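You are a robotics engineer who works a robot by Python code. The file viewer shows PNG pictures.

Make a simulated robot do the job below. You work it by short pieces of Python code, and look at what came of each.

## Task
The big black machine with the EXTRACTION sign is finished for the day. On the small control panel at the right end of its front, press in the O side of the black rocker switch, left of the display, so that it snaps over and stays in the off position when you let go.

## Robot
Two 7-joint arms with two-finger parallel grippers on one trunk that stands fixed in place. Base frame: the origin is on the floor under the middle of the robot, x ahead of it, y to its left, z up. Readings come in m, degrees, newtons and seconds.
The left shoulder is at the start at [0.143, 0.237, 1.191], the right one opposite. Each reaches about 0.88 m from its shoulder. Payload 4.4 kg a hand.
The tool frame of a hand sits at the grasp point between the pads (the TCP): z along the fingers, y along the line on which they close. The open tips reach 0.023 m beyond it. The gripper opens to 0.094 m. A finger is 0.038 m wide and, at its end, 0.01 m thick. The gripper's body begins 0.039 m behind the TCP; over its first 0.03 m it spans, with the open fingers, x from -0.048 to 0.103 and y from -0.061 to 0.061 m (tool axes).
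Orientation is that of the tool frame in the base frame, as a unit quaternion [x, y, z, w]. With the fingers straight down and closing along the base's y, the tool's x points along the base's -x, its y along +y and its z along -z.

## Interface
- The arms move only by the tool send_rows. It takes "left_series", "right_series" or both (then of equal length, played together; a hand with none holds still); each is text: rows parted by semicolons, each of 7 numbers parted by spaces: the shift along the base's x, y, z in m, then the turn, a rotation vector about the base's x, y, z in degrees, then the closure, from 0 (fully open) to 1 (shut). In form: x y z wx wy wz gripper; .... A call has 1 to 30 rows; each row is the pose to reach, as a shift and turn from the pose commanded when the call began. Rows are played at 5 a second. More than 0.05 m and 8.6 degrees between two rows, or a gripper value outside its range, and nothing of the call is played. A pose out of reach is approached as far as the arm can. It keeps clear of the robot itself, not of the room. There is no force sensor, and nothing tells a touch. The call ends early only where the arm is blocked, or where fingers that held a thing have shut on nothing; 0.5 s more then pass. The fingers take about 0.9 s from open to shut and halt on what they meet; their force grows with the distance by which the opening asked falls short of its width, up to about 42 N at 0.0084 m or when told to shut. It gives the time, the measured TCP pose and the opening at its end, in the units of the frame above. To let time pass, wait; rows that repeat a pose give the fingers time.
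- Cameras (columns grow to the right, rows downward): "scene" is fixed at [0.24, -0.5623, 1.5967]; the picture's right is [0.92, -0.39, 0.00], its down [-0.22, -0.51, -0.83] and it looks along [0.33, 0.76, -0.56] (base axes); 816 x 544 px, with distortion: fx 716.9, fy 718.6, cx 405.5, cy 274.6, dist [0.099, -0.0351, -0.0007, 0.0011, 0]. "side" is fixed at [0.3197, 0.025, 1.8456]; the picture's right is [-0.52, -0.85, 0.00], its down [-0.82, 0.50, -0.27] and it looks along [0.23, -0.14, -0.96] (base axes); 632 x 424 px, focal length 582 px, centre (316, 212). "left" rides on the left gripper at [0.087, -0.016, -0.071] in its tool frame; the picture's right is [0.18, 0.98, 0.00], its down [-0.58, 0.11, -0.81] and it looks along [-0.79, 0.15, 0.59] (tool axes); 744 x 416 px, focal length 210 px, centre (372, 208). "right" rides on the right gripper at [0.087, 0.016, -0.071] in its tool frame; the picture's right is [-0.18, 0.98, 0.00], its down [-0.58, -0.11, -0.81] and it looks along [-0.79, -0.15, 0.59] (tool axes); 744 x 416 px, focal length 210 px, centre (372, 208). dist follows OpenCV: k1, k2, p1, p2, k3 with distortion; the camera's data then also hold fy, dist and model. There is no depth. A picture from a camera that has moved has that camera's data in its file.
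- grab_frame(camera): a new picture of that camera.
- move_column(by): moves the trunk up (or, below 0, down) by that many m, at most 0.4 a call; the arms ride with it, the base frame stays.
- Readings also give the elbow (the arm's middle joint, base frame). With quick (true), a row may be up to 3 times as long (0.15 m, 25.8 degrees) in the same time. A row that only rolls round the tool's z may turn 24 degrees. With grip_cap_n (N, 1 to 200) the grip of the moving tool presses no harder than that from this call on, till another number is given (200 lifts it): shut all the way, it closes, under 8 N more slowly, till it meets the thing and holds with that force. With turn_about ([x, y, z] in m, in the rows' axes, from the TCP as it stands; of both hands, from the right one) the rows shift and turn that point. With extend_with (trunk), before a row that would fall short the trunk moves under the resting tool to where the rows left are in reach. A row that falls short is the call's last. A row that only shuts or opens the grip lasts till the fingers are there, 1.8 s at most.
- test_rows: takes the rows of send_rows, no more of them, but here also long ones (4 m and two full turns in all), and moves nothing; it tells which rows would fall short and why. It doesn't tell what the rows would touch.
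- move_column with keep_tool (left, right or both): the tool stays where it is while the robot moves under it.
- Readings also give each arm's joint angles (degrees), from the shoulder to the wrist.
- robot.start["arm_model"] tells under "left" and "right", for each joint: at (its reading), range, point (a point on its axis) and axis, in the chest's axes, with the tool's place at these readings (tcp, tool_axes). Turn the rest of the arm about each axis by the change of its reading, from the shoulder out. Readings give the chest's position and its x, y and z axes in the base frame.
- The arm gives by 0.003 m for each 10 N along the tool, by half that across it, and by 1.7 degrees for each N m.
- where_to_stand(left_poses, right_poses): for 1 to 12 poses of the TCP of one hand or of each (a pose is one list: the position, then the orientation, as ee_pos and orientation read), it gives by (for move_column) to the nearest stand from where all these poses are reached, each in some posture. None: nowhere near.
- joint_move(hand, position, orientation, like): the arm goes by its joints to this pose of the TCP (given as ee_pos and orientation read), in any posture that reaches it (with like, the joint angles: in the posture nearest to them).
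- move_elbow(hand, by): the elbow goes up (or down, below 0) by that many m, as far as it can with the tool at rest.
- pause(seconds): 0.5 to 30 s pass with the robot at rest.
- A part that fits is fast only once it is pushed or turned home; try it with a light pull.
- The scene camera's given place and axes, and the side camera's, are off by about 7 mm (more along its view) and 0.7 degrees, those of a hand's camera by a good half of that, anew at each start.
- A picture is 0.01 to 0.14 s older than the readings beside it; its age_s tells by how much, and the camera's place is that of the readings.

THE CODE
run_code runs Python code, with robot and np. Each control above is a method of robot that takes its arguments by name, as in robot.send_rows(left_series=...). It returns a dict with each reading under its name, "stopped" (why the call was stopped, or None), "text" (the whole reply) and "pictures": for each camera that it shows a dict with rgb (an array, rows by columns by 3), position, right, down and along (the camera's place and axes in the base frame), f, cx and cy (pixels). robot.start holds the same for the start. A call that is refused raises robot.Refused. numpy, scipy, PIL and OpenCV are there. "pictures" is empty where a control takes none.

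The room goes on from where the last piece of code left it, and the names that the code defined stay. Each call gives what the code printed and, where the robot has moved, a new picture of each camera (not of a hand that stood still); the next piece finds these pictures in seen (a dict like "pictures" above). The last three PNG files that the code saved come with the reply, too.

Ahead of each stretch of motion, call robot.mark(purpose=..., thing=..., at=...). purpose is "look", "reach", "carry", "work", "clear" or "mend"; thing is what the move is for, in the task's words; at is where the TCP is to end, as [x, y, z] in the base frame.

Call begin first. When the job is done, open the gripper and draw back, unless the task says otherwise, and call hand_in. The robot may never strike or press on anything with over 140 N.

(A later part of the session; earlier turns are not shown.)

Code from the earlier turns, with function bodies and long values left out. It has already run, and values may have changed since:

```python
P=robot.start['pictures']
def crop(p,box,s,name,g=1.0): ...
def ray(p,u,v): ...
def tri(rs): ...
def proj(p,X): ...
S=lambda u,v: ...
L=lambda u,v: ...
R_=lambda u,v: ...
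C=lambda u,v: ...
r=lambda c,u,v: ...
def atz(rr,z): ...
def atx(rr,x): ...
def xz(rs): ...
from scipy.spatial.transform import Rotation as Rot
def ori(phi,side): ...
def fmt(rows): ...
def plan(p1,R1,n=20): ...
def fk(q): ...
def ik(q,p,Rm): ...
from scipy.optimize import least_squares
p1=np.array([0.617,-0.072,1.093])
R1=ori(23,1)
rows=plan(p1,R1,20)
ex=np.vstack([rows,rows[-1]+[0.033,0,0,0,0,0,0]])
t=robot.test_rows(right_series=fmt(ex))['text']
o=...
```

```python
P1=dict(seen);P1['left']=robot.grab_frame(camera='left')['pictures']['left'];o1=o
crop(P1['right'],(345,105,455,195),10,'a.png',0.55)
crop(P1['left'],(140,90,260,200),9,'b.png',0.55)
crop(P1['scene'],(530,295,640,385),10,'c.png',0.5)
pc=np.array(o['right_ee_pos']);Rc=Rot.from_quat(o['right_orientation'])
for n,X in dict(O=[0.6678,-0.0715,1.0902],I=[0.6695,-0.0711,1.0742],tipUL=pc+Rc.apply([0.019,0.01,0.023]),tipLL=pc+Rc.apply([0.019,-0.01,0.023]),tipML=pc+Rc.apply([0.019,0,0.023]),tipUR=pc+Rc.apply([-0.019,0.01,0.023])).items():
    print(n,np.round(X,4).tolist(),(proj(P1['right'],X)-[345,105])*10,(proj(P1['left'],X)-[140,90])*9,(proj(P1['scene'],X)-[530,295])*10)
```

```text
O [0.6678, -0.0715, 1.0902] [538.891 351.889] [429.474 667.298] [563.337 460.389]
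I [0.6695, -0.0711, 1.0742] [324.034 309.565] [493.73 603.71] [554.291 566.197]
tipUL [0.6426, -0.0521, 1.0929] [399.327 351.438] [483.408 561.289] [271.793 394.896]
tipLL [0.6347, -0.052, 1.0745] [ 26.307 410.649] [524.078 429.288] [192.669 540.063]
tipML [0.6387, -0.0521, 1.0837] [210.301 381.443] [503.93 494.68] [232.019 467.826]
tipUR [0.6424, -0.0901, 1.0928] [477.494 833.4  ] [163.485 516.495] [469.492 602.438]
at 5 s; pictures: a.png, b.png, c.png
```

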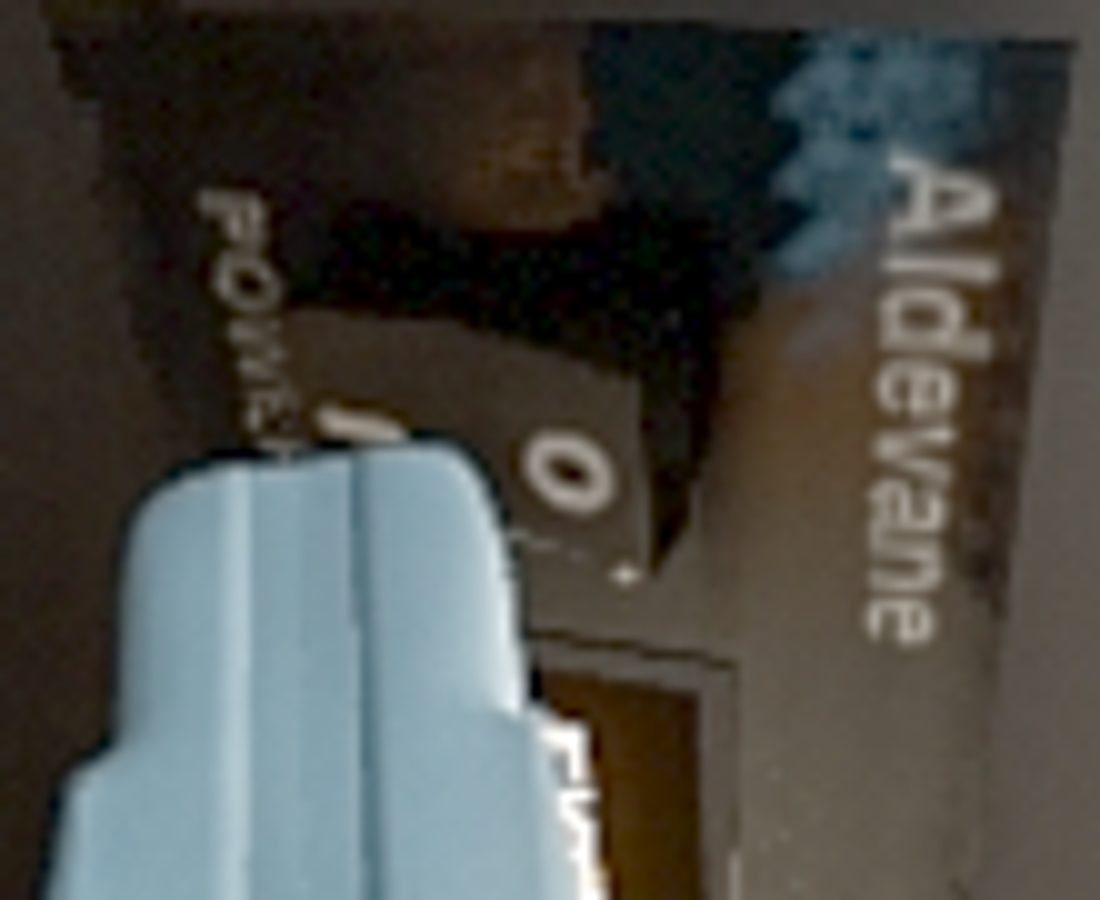

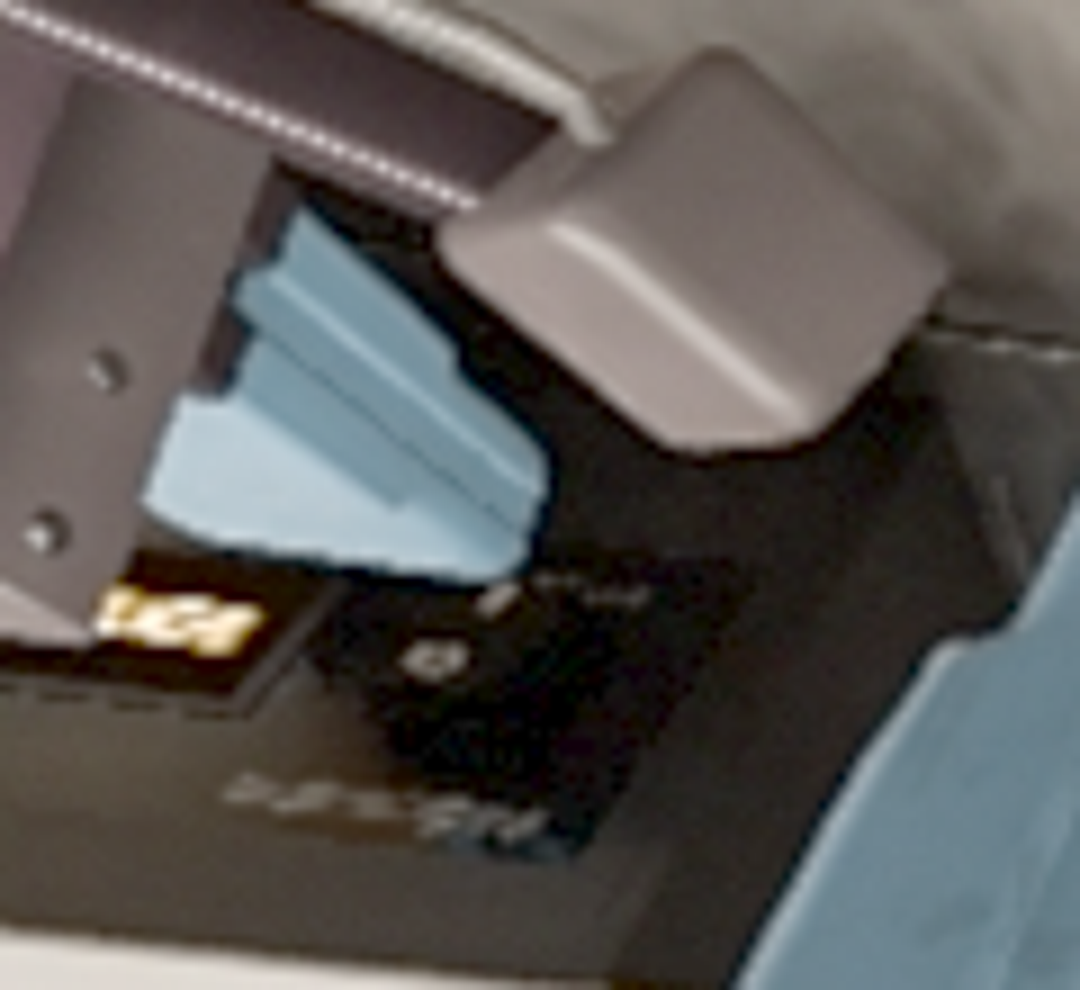

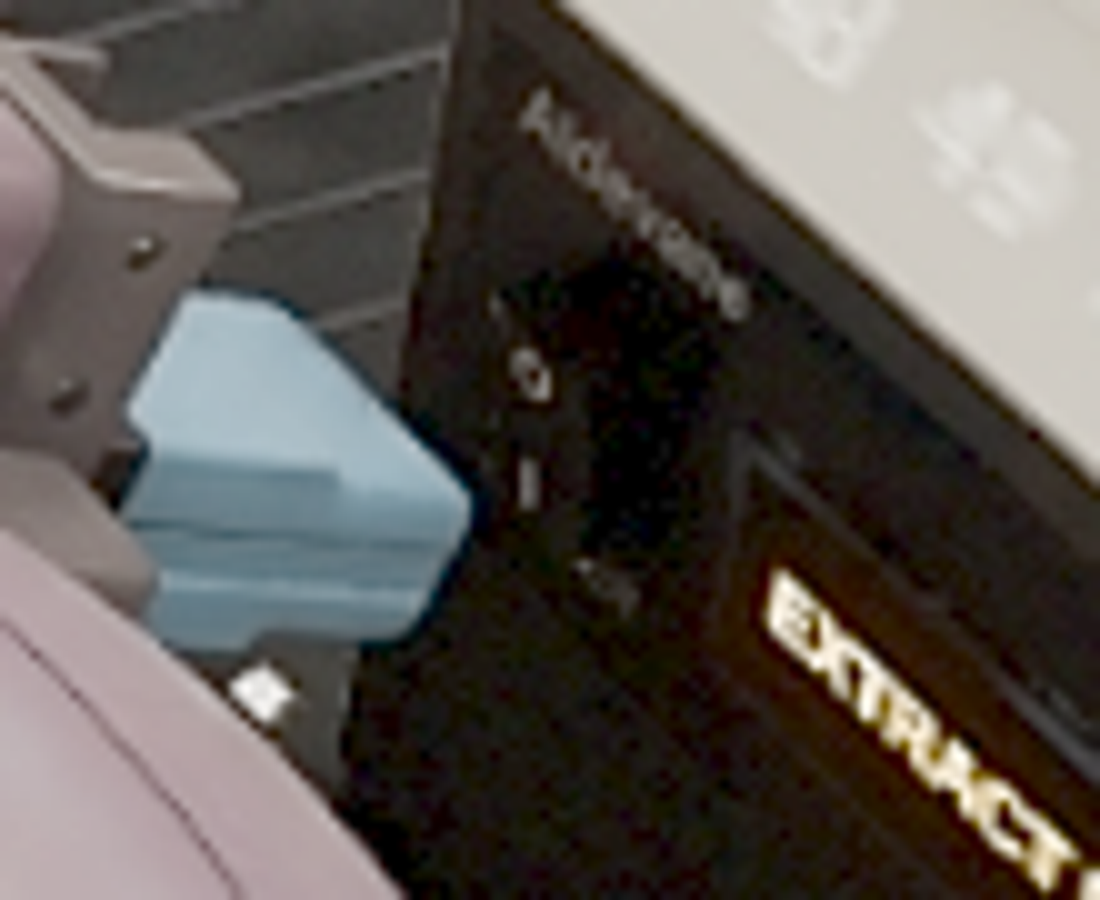

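```python
def px(x0,y0,s): return lambda u,v:(x0+u/s,y0+v/s)
s0=px(210,40,6);l0=px(0,100,5);r0=px(380,90,5);c0=px(530,260,6);r1=px(345,105,10);l1=px(140,90,9);c1=px(530,295,10)
obs={
'O':[(P,'side',s0(217,468)),(P,'left',l0(940,316)),(P,'right',r0(906,191)),(P1,'scene',c1(531,377)),(P1,'right',r1(568,472))],
'I':[(P,'side',s0(222,492)),(P,'left',l0(975,280)),(P,'right',r0(871,161)),(P1,'scene',c1(529,484)),(P1,'right',r1(365,425))],
'red':[(P,'side',s0(758,165)),(P,'left',l0(272,218)),(P,'right',r0(268,278)),(P1,'scene',(684,434))],
'grey':[(P,'side',s0(905,85)),(P,'left',l0(68,190)),(P,'right',r0(115,303)),(P1,'scene',(718,467))],
'dtl':[(P,'left',l0(835,343)),(P,'right',r0(792,256)),(P1,'right',r1(738,665)),(P1,'scene',c1(742,422))],
'ptl':[(P1,'left',l1(578,862)),(P,'right',r0(1075,277)),(P1,'right',r1(1075,42)),(P1,'scene',c1(497,15))],
'pbl':[(P1,'left',l1(760,565)),(P,'right',r0(925,122)),(P1,'right',r1(45,8)),(P,'side',s0(120,555))],
}
names=list(obs);cams=['side','scene','left','right']
def adj(p,c):
    M=np.c_[p['right'],p['down'],p['along']];M2=M@Rot.from_rotvec(c[3:]).as_matrix()
    q=dict(p);q['position']=p['position']+M@c[:3];q['right'],q['down'],q['along']=M2.T;return q
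T=lambda v:pc+Rc.apply(v)
def res(x):
    c={k:x[6*i:6*i+6] for i,k in enumerate(cams)};e=[]
    for k in cams:
        s=(0.006,0.009) if k in('side','scene') else (0.003,0.006)
        e+=list(c[k][:3]/s[0])+list(c[k][3:]/s[1])
    for j,n in enumerate(names):
        X=x[24+3*j:27+3*j]
        for PP,k,uv in obs[n]: e+=list((proj(adj(PP[k],c[k]),X)-uv)/0.7)
    a,b,y1,y2,rr=x[-5:]
    pr=adj(P1['right'],c['right'])
    for y,uv in((-y2,(266,279)),(-y1,(313,275.5)),(y1,(440,267)),(y2,(500,263))): e+=list((proj(pr,T([a,y,b]))-uv)/1.0)
    e+=list((proj(pr,T([0.019-rr,0,0.023-rr]))-r1(300,458))/1.0)
    e+=list((proj(adj(P1['left'],c['left']),T([0.019-rr,0,0.023-rr]))-l1(538,505))/1.5)
    e+=list((proj(adj(P1['scene'],c['scene']),T([-0.019+rr,0,0.023-rr]))-c1(445,570))/1.5)
    e.append((rr-0.0005)/0.0007)
    return np.array(e)
x0=np.r_[np.zeros(24),np.concatenate([tri([ray(PP[k],*uv) for PP,k,uv in obs[n]])[0] for n in names]),0.02,-0.045,0.02,0.04,0]
sol=least_squares(res,x0,x_scale=0.01);x=sol.x
np.set_printoptions(precision=4)
print(sol.cost,len(sol.fun),x[:24].reshape(4,6),x[-5:])
sd=np.sqrt(np.diag(np.linalg.inv(sol.jac.T@sol.jac)))
for j,n in enumerate(names): print(n,x[24+3*j:27+3*j],sd[24+3*j:27+3*j])
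cal={k:x[6*i:6*i+6] for i,k in enumerate(cams)}
pr=adj(P1['right'],cal['right']);Oy=x[25]
def aty(rr,y):
    o,d=rr;return o+d*(y-o[1])/d[1]
for w in (0.008,0.009,0.01,0.011):
    print(w,'top',aty(ray(pr,*r1(638,378)),Oy+w),aty(ray(pr,*r1(652,585)),Oy-w),'mid',aty(ray(pr,*r1(455,320)),Oy+w),'bot',aty(ray(pr,*r1(280,310)),Oy+w))
```

```text
12.614025401890759 99 [[ 0.0007  0.0022  0.0005 -0.0048  0.0023 -0.0006]
 [ 0.0002  0.0045  0.0037 -0.0081  0.001   0.004 ]
 [-0.0021 -0.001  -0.0015  0.001  -0.0006  0.0014]
 [-0.0047 -0.0024 -0.0057  0.0011  0.001  -0.0005]] [ 0.0244 -0.0466  0.0216  0.0396 -0.    ]
O [ 0.6632 -0.0726  1.0898] [0.0011 0.0009 0.0009]
I [ 0.6651 -0.0725  1.074 ] [0.0011 0.0009 0.001 ]
red [ 0.6676 -0.2259  1.082 ] [0.0011 0.001  0.0013]
grey [ 0.6682 -0.2677  1.0815] [0.0012 0.001  0.0015]
dtl [ 0.6716 -0.0973  1.0984] [0.001  0.0009 0.0009]
ptl [ 0.6724 -0.046   1.1178] [0.0011 0.0009 0.0009]
pbl [ 0.6718 -0.0462  1.0529] [0.0013 0.0009 0.0012]
0.008 top [ 0.6637 -0.0646  1.0948] [ 0.6621 -0.0806  1.0955] mid [ 0.6677 -0.0646  1.0809] bot [ 0.667  -0.0646  1.0682]
0.009 top [ 0.6625 -0.0636  1.0952] [ 0.6631 -0.0816  1.0952] mid [ 0.6664 -0.0636  1.0815] bot [ 0.6657 -0.0636  1.069 ]
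0.01 top [ 0.6612 -0.0626  1.0957] [ 0.6641 -0.0826  1.0948] mid [ 0.6651 -0.0626  1.0821] bot [ 0.6645 -0.0626  1.0697]
0.011 top [ 0.66   -0.0616  1.0961] [ 0.6651 -0.0836  1.0944] mid [ 0.6639 -0.0616  1.0827] bot [ 0.6632 -0.0616  1.0704]
at 5 s; pictures: none, as the robot has not moved
```

```python
robot.mark(purpose='work',thing='O side of the black rocker switch',at=[0.6438,-0.0725,1.093])
rows=[[d,-0.0005*d/0.0268,0,0,0,0,1] for d in (0.006,0.013,0.0185,0.022,0.0245,0.0268)]
o=robot.send_rows(right_series=fmt(rows));print(o['text'])
P2={k:robot.grab_frame(camera=k)['pictures'][k] for k in('right','left','scene')}
crop(P2['right'],(335,85,445,185),10,'a.png',0.55)
crop(P2['left'],(120,100,240,210),9,'b.png',0.55)
crop(P2['scene'],(530,295,640,385),10,'c.png',0.5)
```

```text
time: 6.0
left_ee_pos: [0.5278, 0.1453, 1.2266]
left_orientation: [0.001, 1.0, -0.001, 0.0]
left_gripper_width: 0.094
left_joint angles: [99.2, 62.0, -46.3, 114.8, -70.7, 111.2, -99.9]
left_elbow: [0.4439, 0.4537, 1.2545]
right_ee_pos: [0.641, -0.0714, 1.0936]
right_orientation: [0.591, 0.589, 0.39, 0.389]
right_gripper_width: 0.0
right_joint angles: [84.4, 50.3, -65.0, 124.8, -163.5, 92.7, -3.1]
right_elbow: [0.47, -0.4184, 1.1394]
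right joints allow a turn about the tool's z of: [170.0, -240.0]
trunk travel left (down, up): [-0.186, 0.202]
chest position: [0.0946, 0.0002, 1.1784]
chest axes: [[0.9672, 0.0, -0.254], [0.0, 1.0, 0.0002], [0.254, -0.0002, 0.9672]]
at 6 s; pictures: scene, right, side, a.png, b.png, c.png
```

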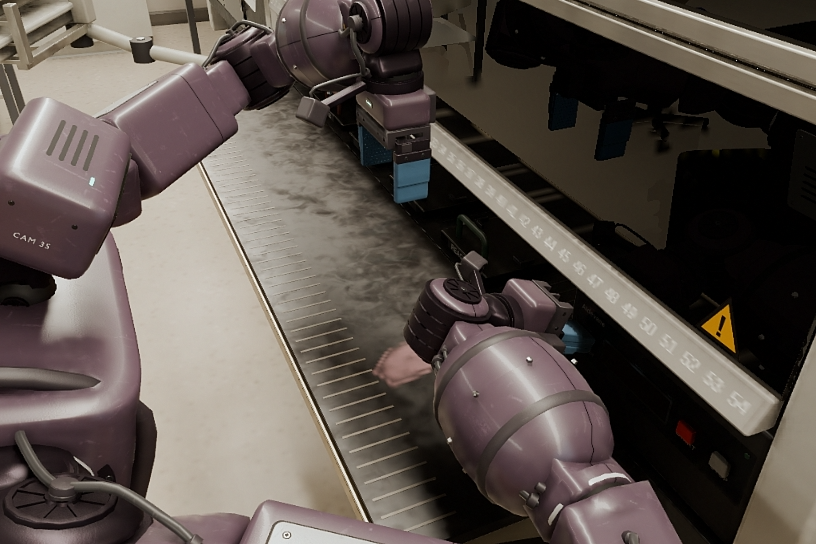

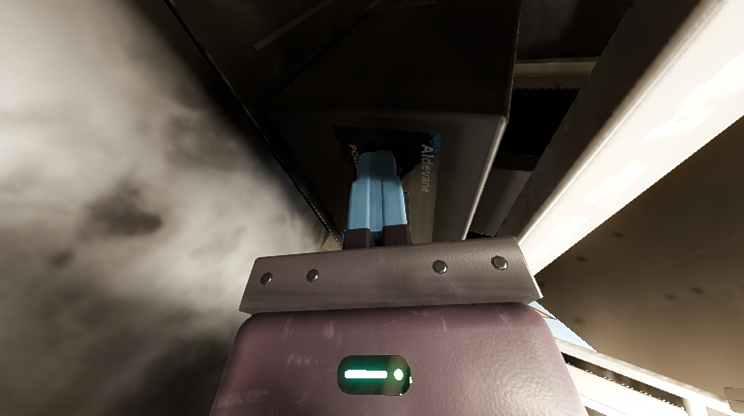

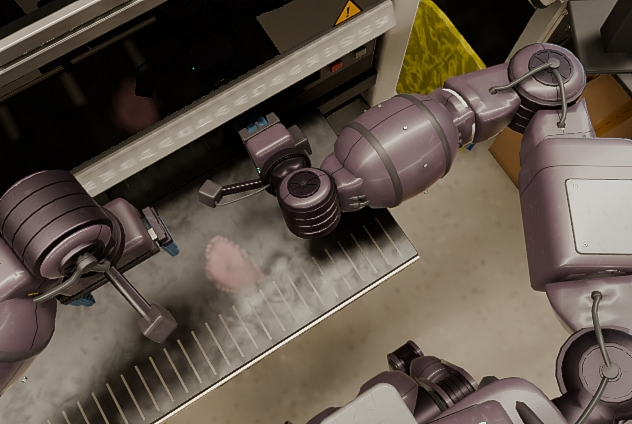

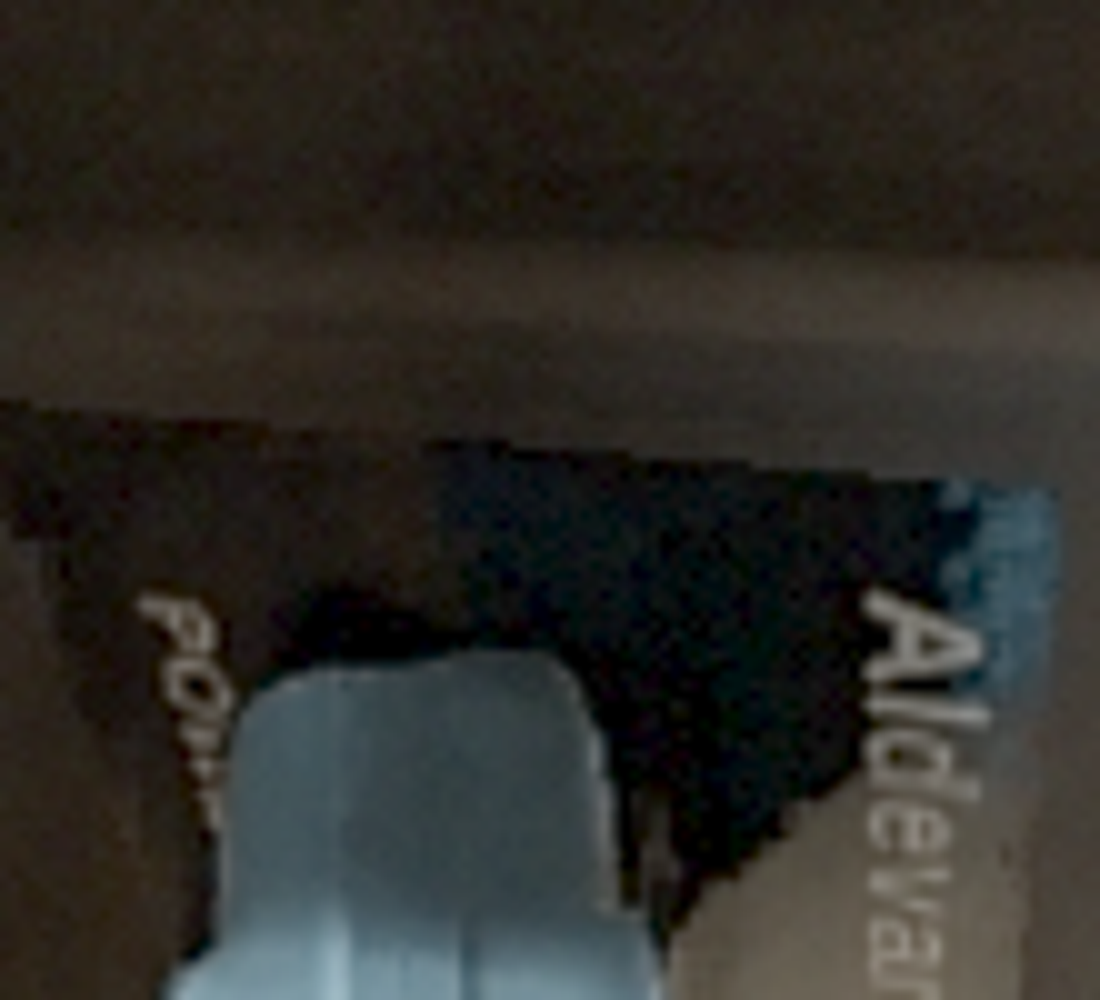

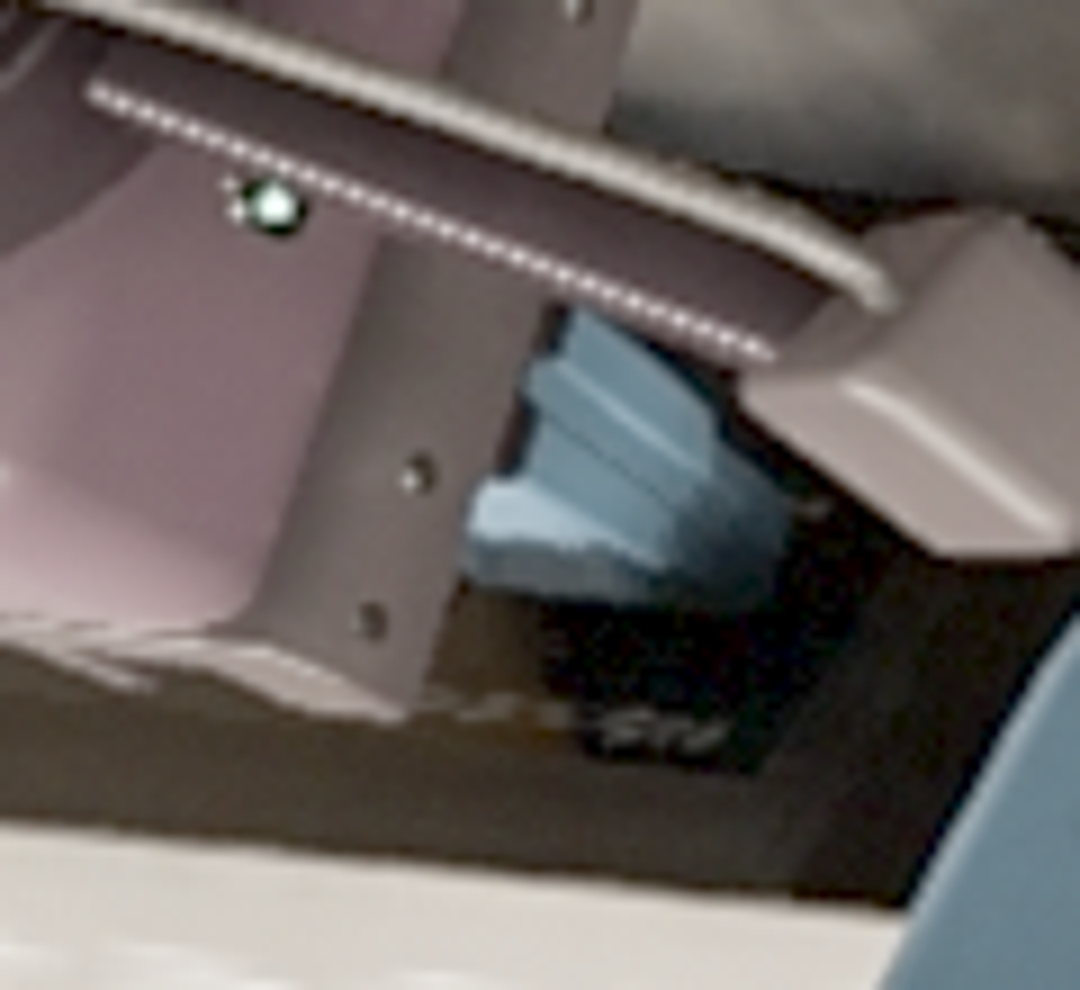

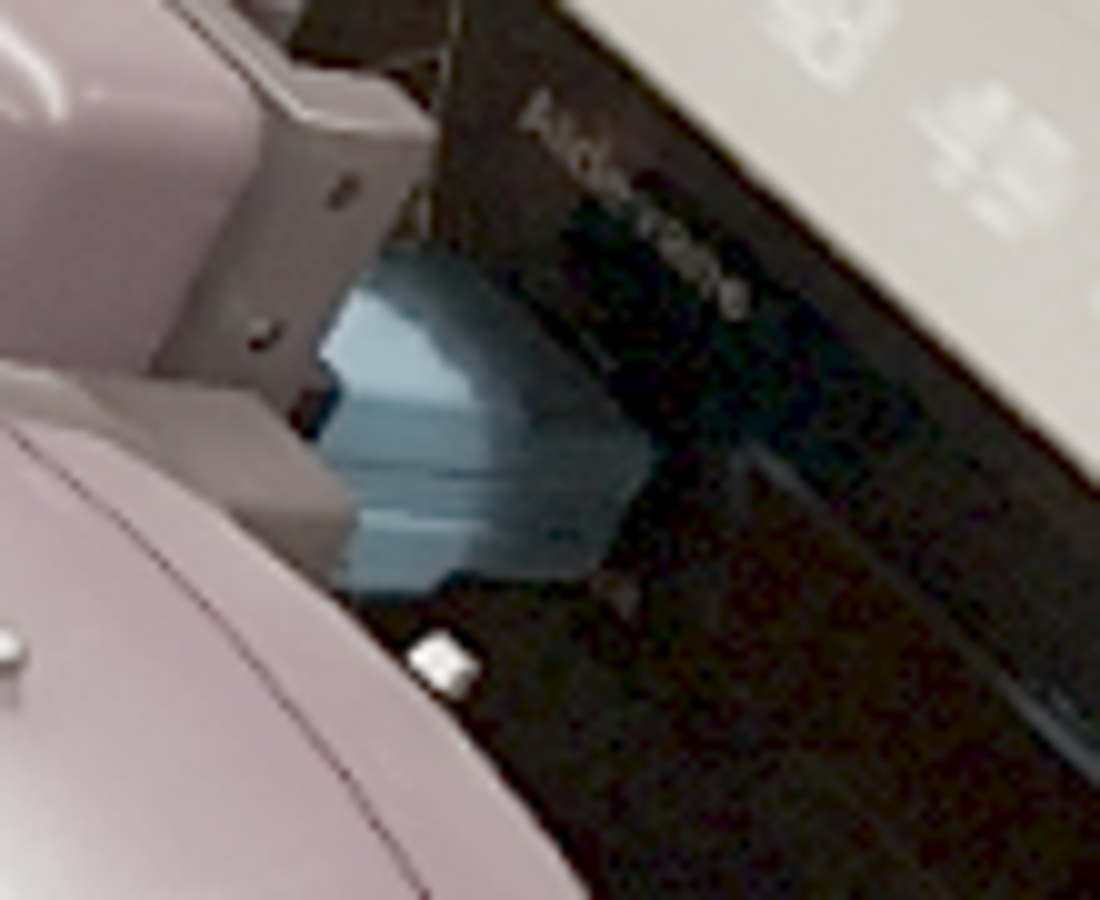

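```python
rows=[]
n=9
for i in range(1,n+1):
    t=i/n;s=t*t*(3-2*t)
    rows.append([-0.09*s,-0.01*s*s,0.055*s**1.7,0,14*s,0,float(np.clip(1-(i-3)/5,0,1))])
t=robot.test_rows(right_series=fmt(rows))['text'];print(t)
if 'every row is in reach' in t:
    robot.mark(purpose='clear',thing='black rocker switch',at=[0.554,-0.0825,1.148])
    o=robot.send_rows(right_series=fmt(rows));print(o['text'])
    P3={k:robot.grab_frame(camera=k)['pictures'][k] for k in('right','left','scene')}
    u,v=proj(adj(P3['right'],cal['right']),[0.665,-0.0726,1.082]).astype(int);print(u,v)
    crop(P3['right'],(u-40,v-35,u+40,v+35),12,'a.png',0.55)
    crop(P3['left'],(140,90,260,200),9,'b.png',0.55)
    crop(P3['scene'],(530,295,640,385),10,'c.png',0.5)
```

```text
every row is in reach
time: 8.2
left_ee_pos: [0.5281, 0.1455, 1.2267]
left_orientation: [0.001, 1.0, -0.001, 0.0]
left_gripper_width: 0.094
left_joint angles: [99.1, 62.0, -46.4, 114.8, -70.7, 111.2, -100.0]
left_elbow: [0.4439, 0.4537, 1.2545]
right_ee_pos: [0.5533, -0.0821, 1.1496]
right_orientation: [0.632, 0.635, 0.314, 0.314]
right_gripper_width: 0.0943
right_joint angles: [95.0, 55.2, -60.7, 136.5, -134.3, 102.9, 3.3]
right_elbow: [0.466, -0.4255, 1.2102]
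right joints allow a turn about the tool's z of: [180.0, -220.0]
trunk travel left (down, up): [-0.186, 0.202]
chest position: [0.0947, 0.0004, 1.1787]
chest axes: [[0.9674, 0.0, -0.2533], [0.0, 1.0, 0.0001], [0.2533, -0.0001, 0.9674]]
391 80
at 8 s; pictures: scene, right, side, a.png, b.png, c.png
```

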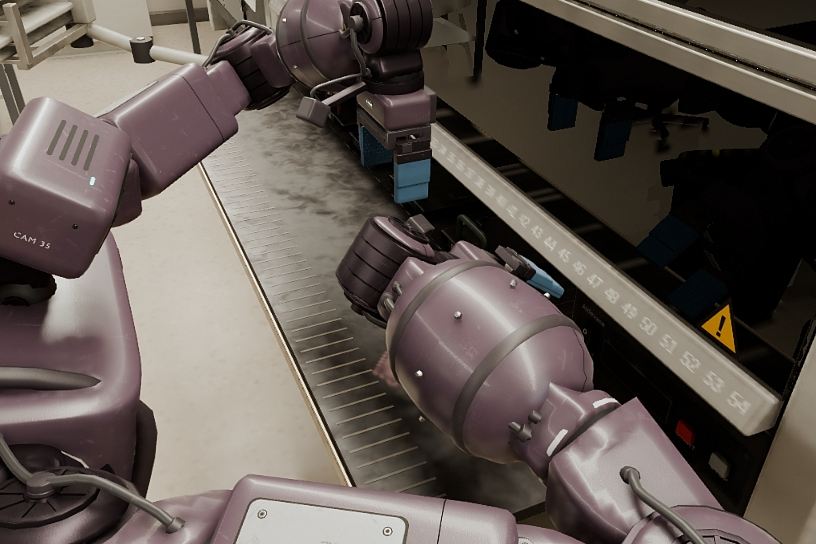

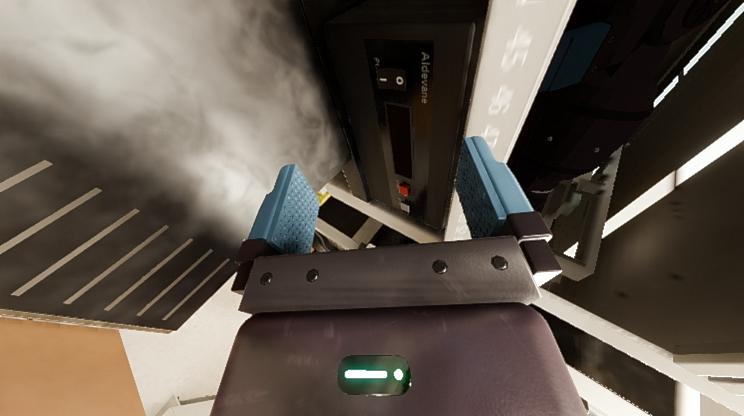

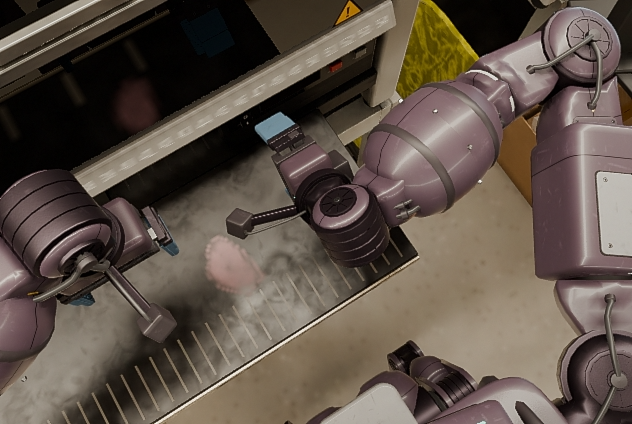

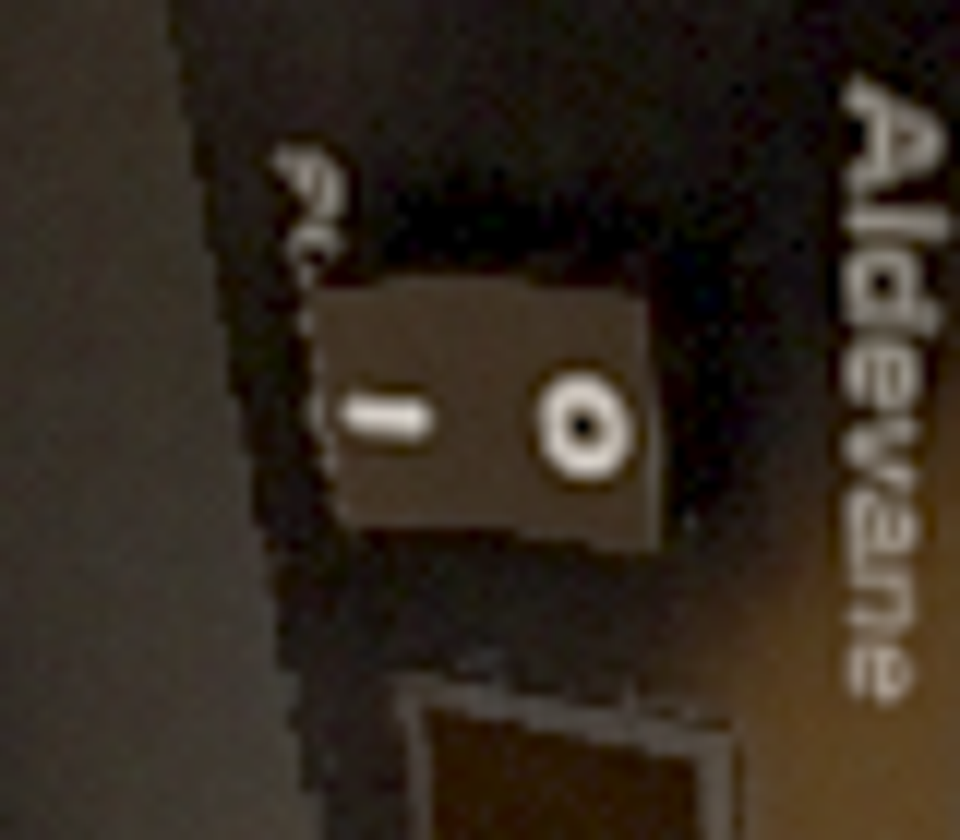

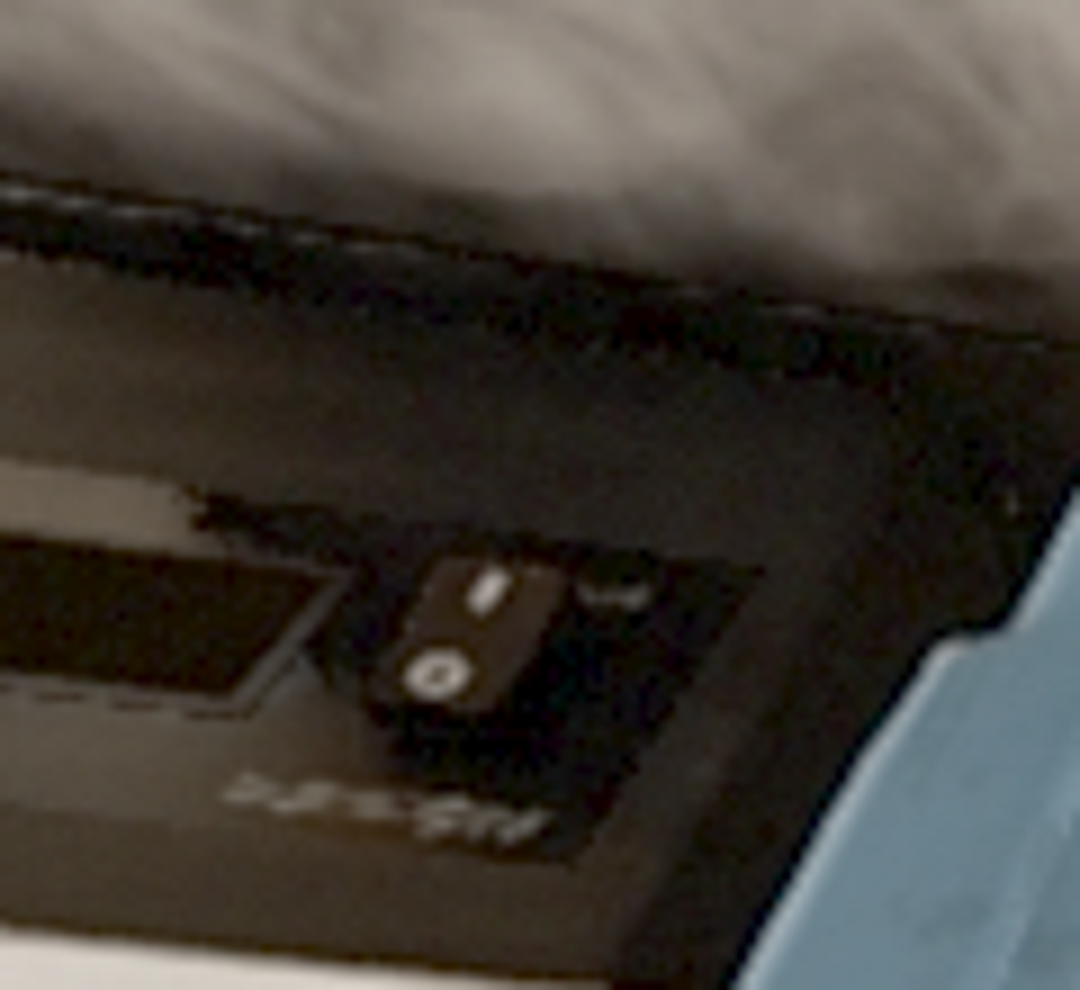

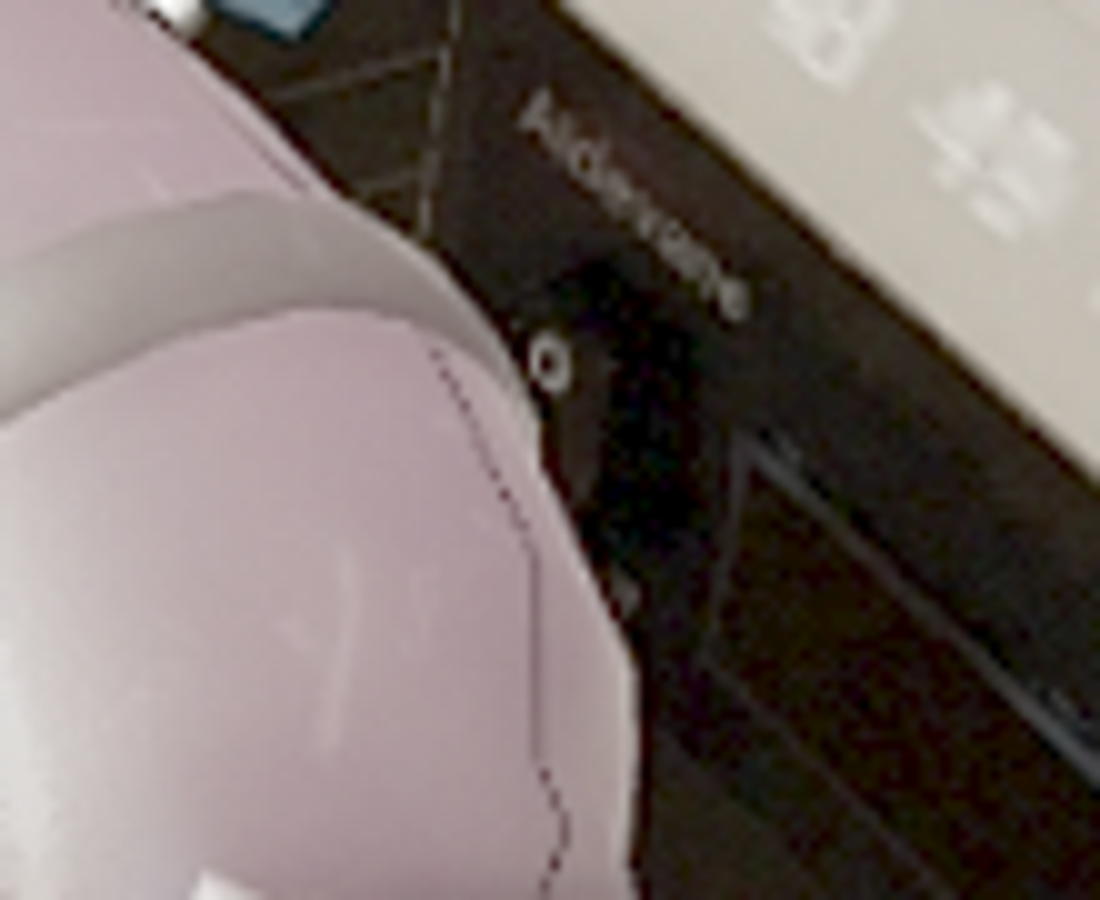

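Request:
hand_in()

```text
Handed in.
```

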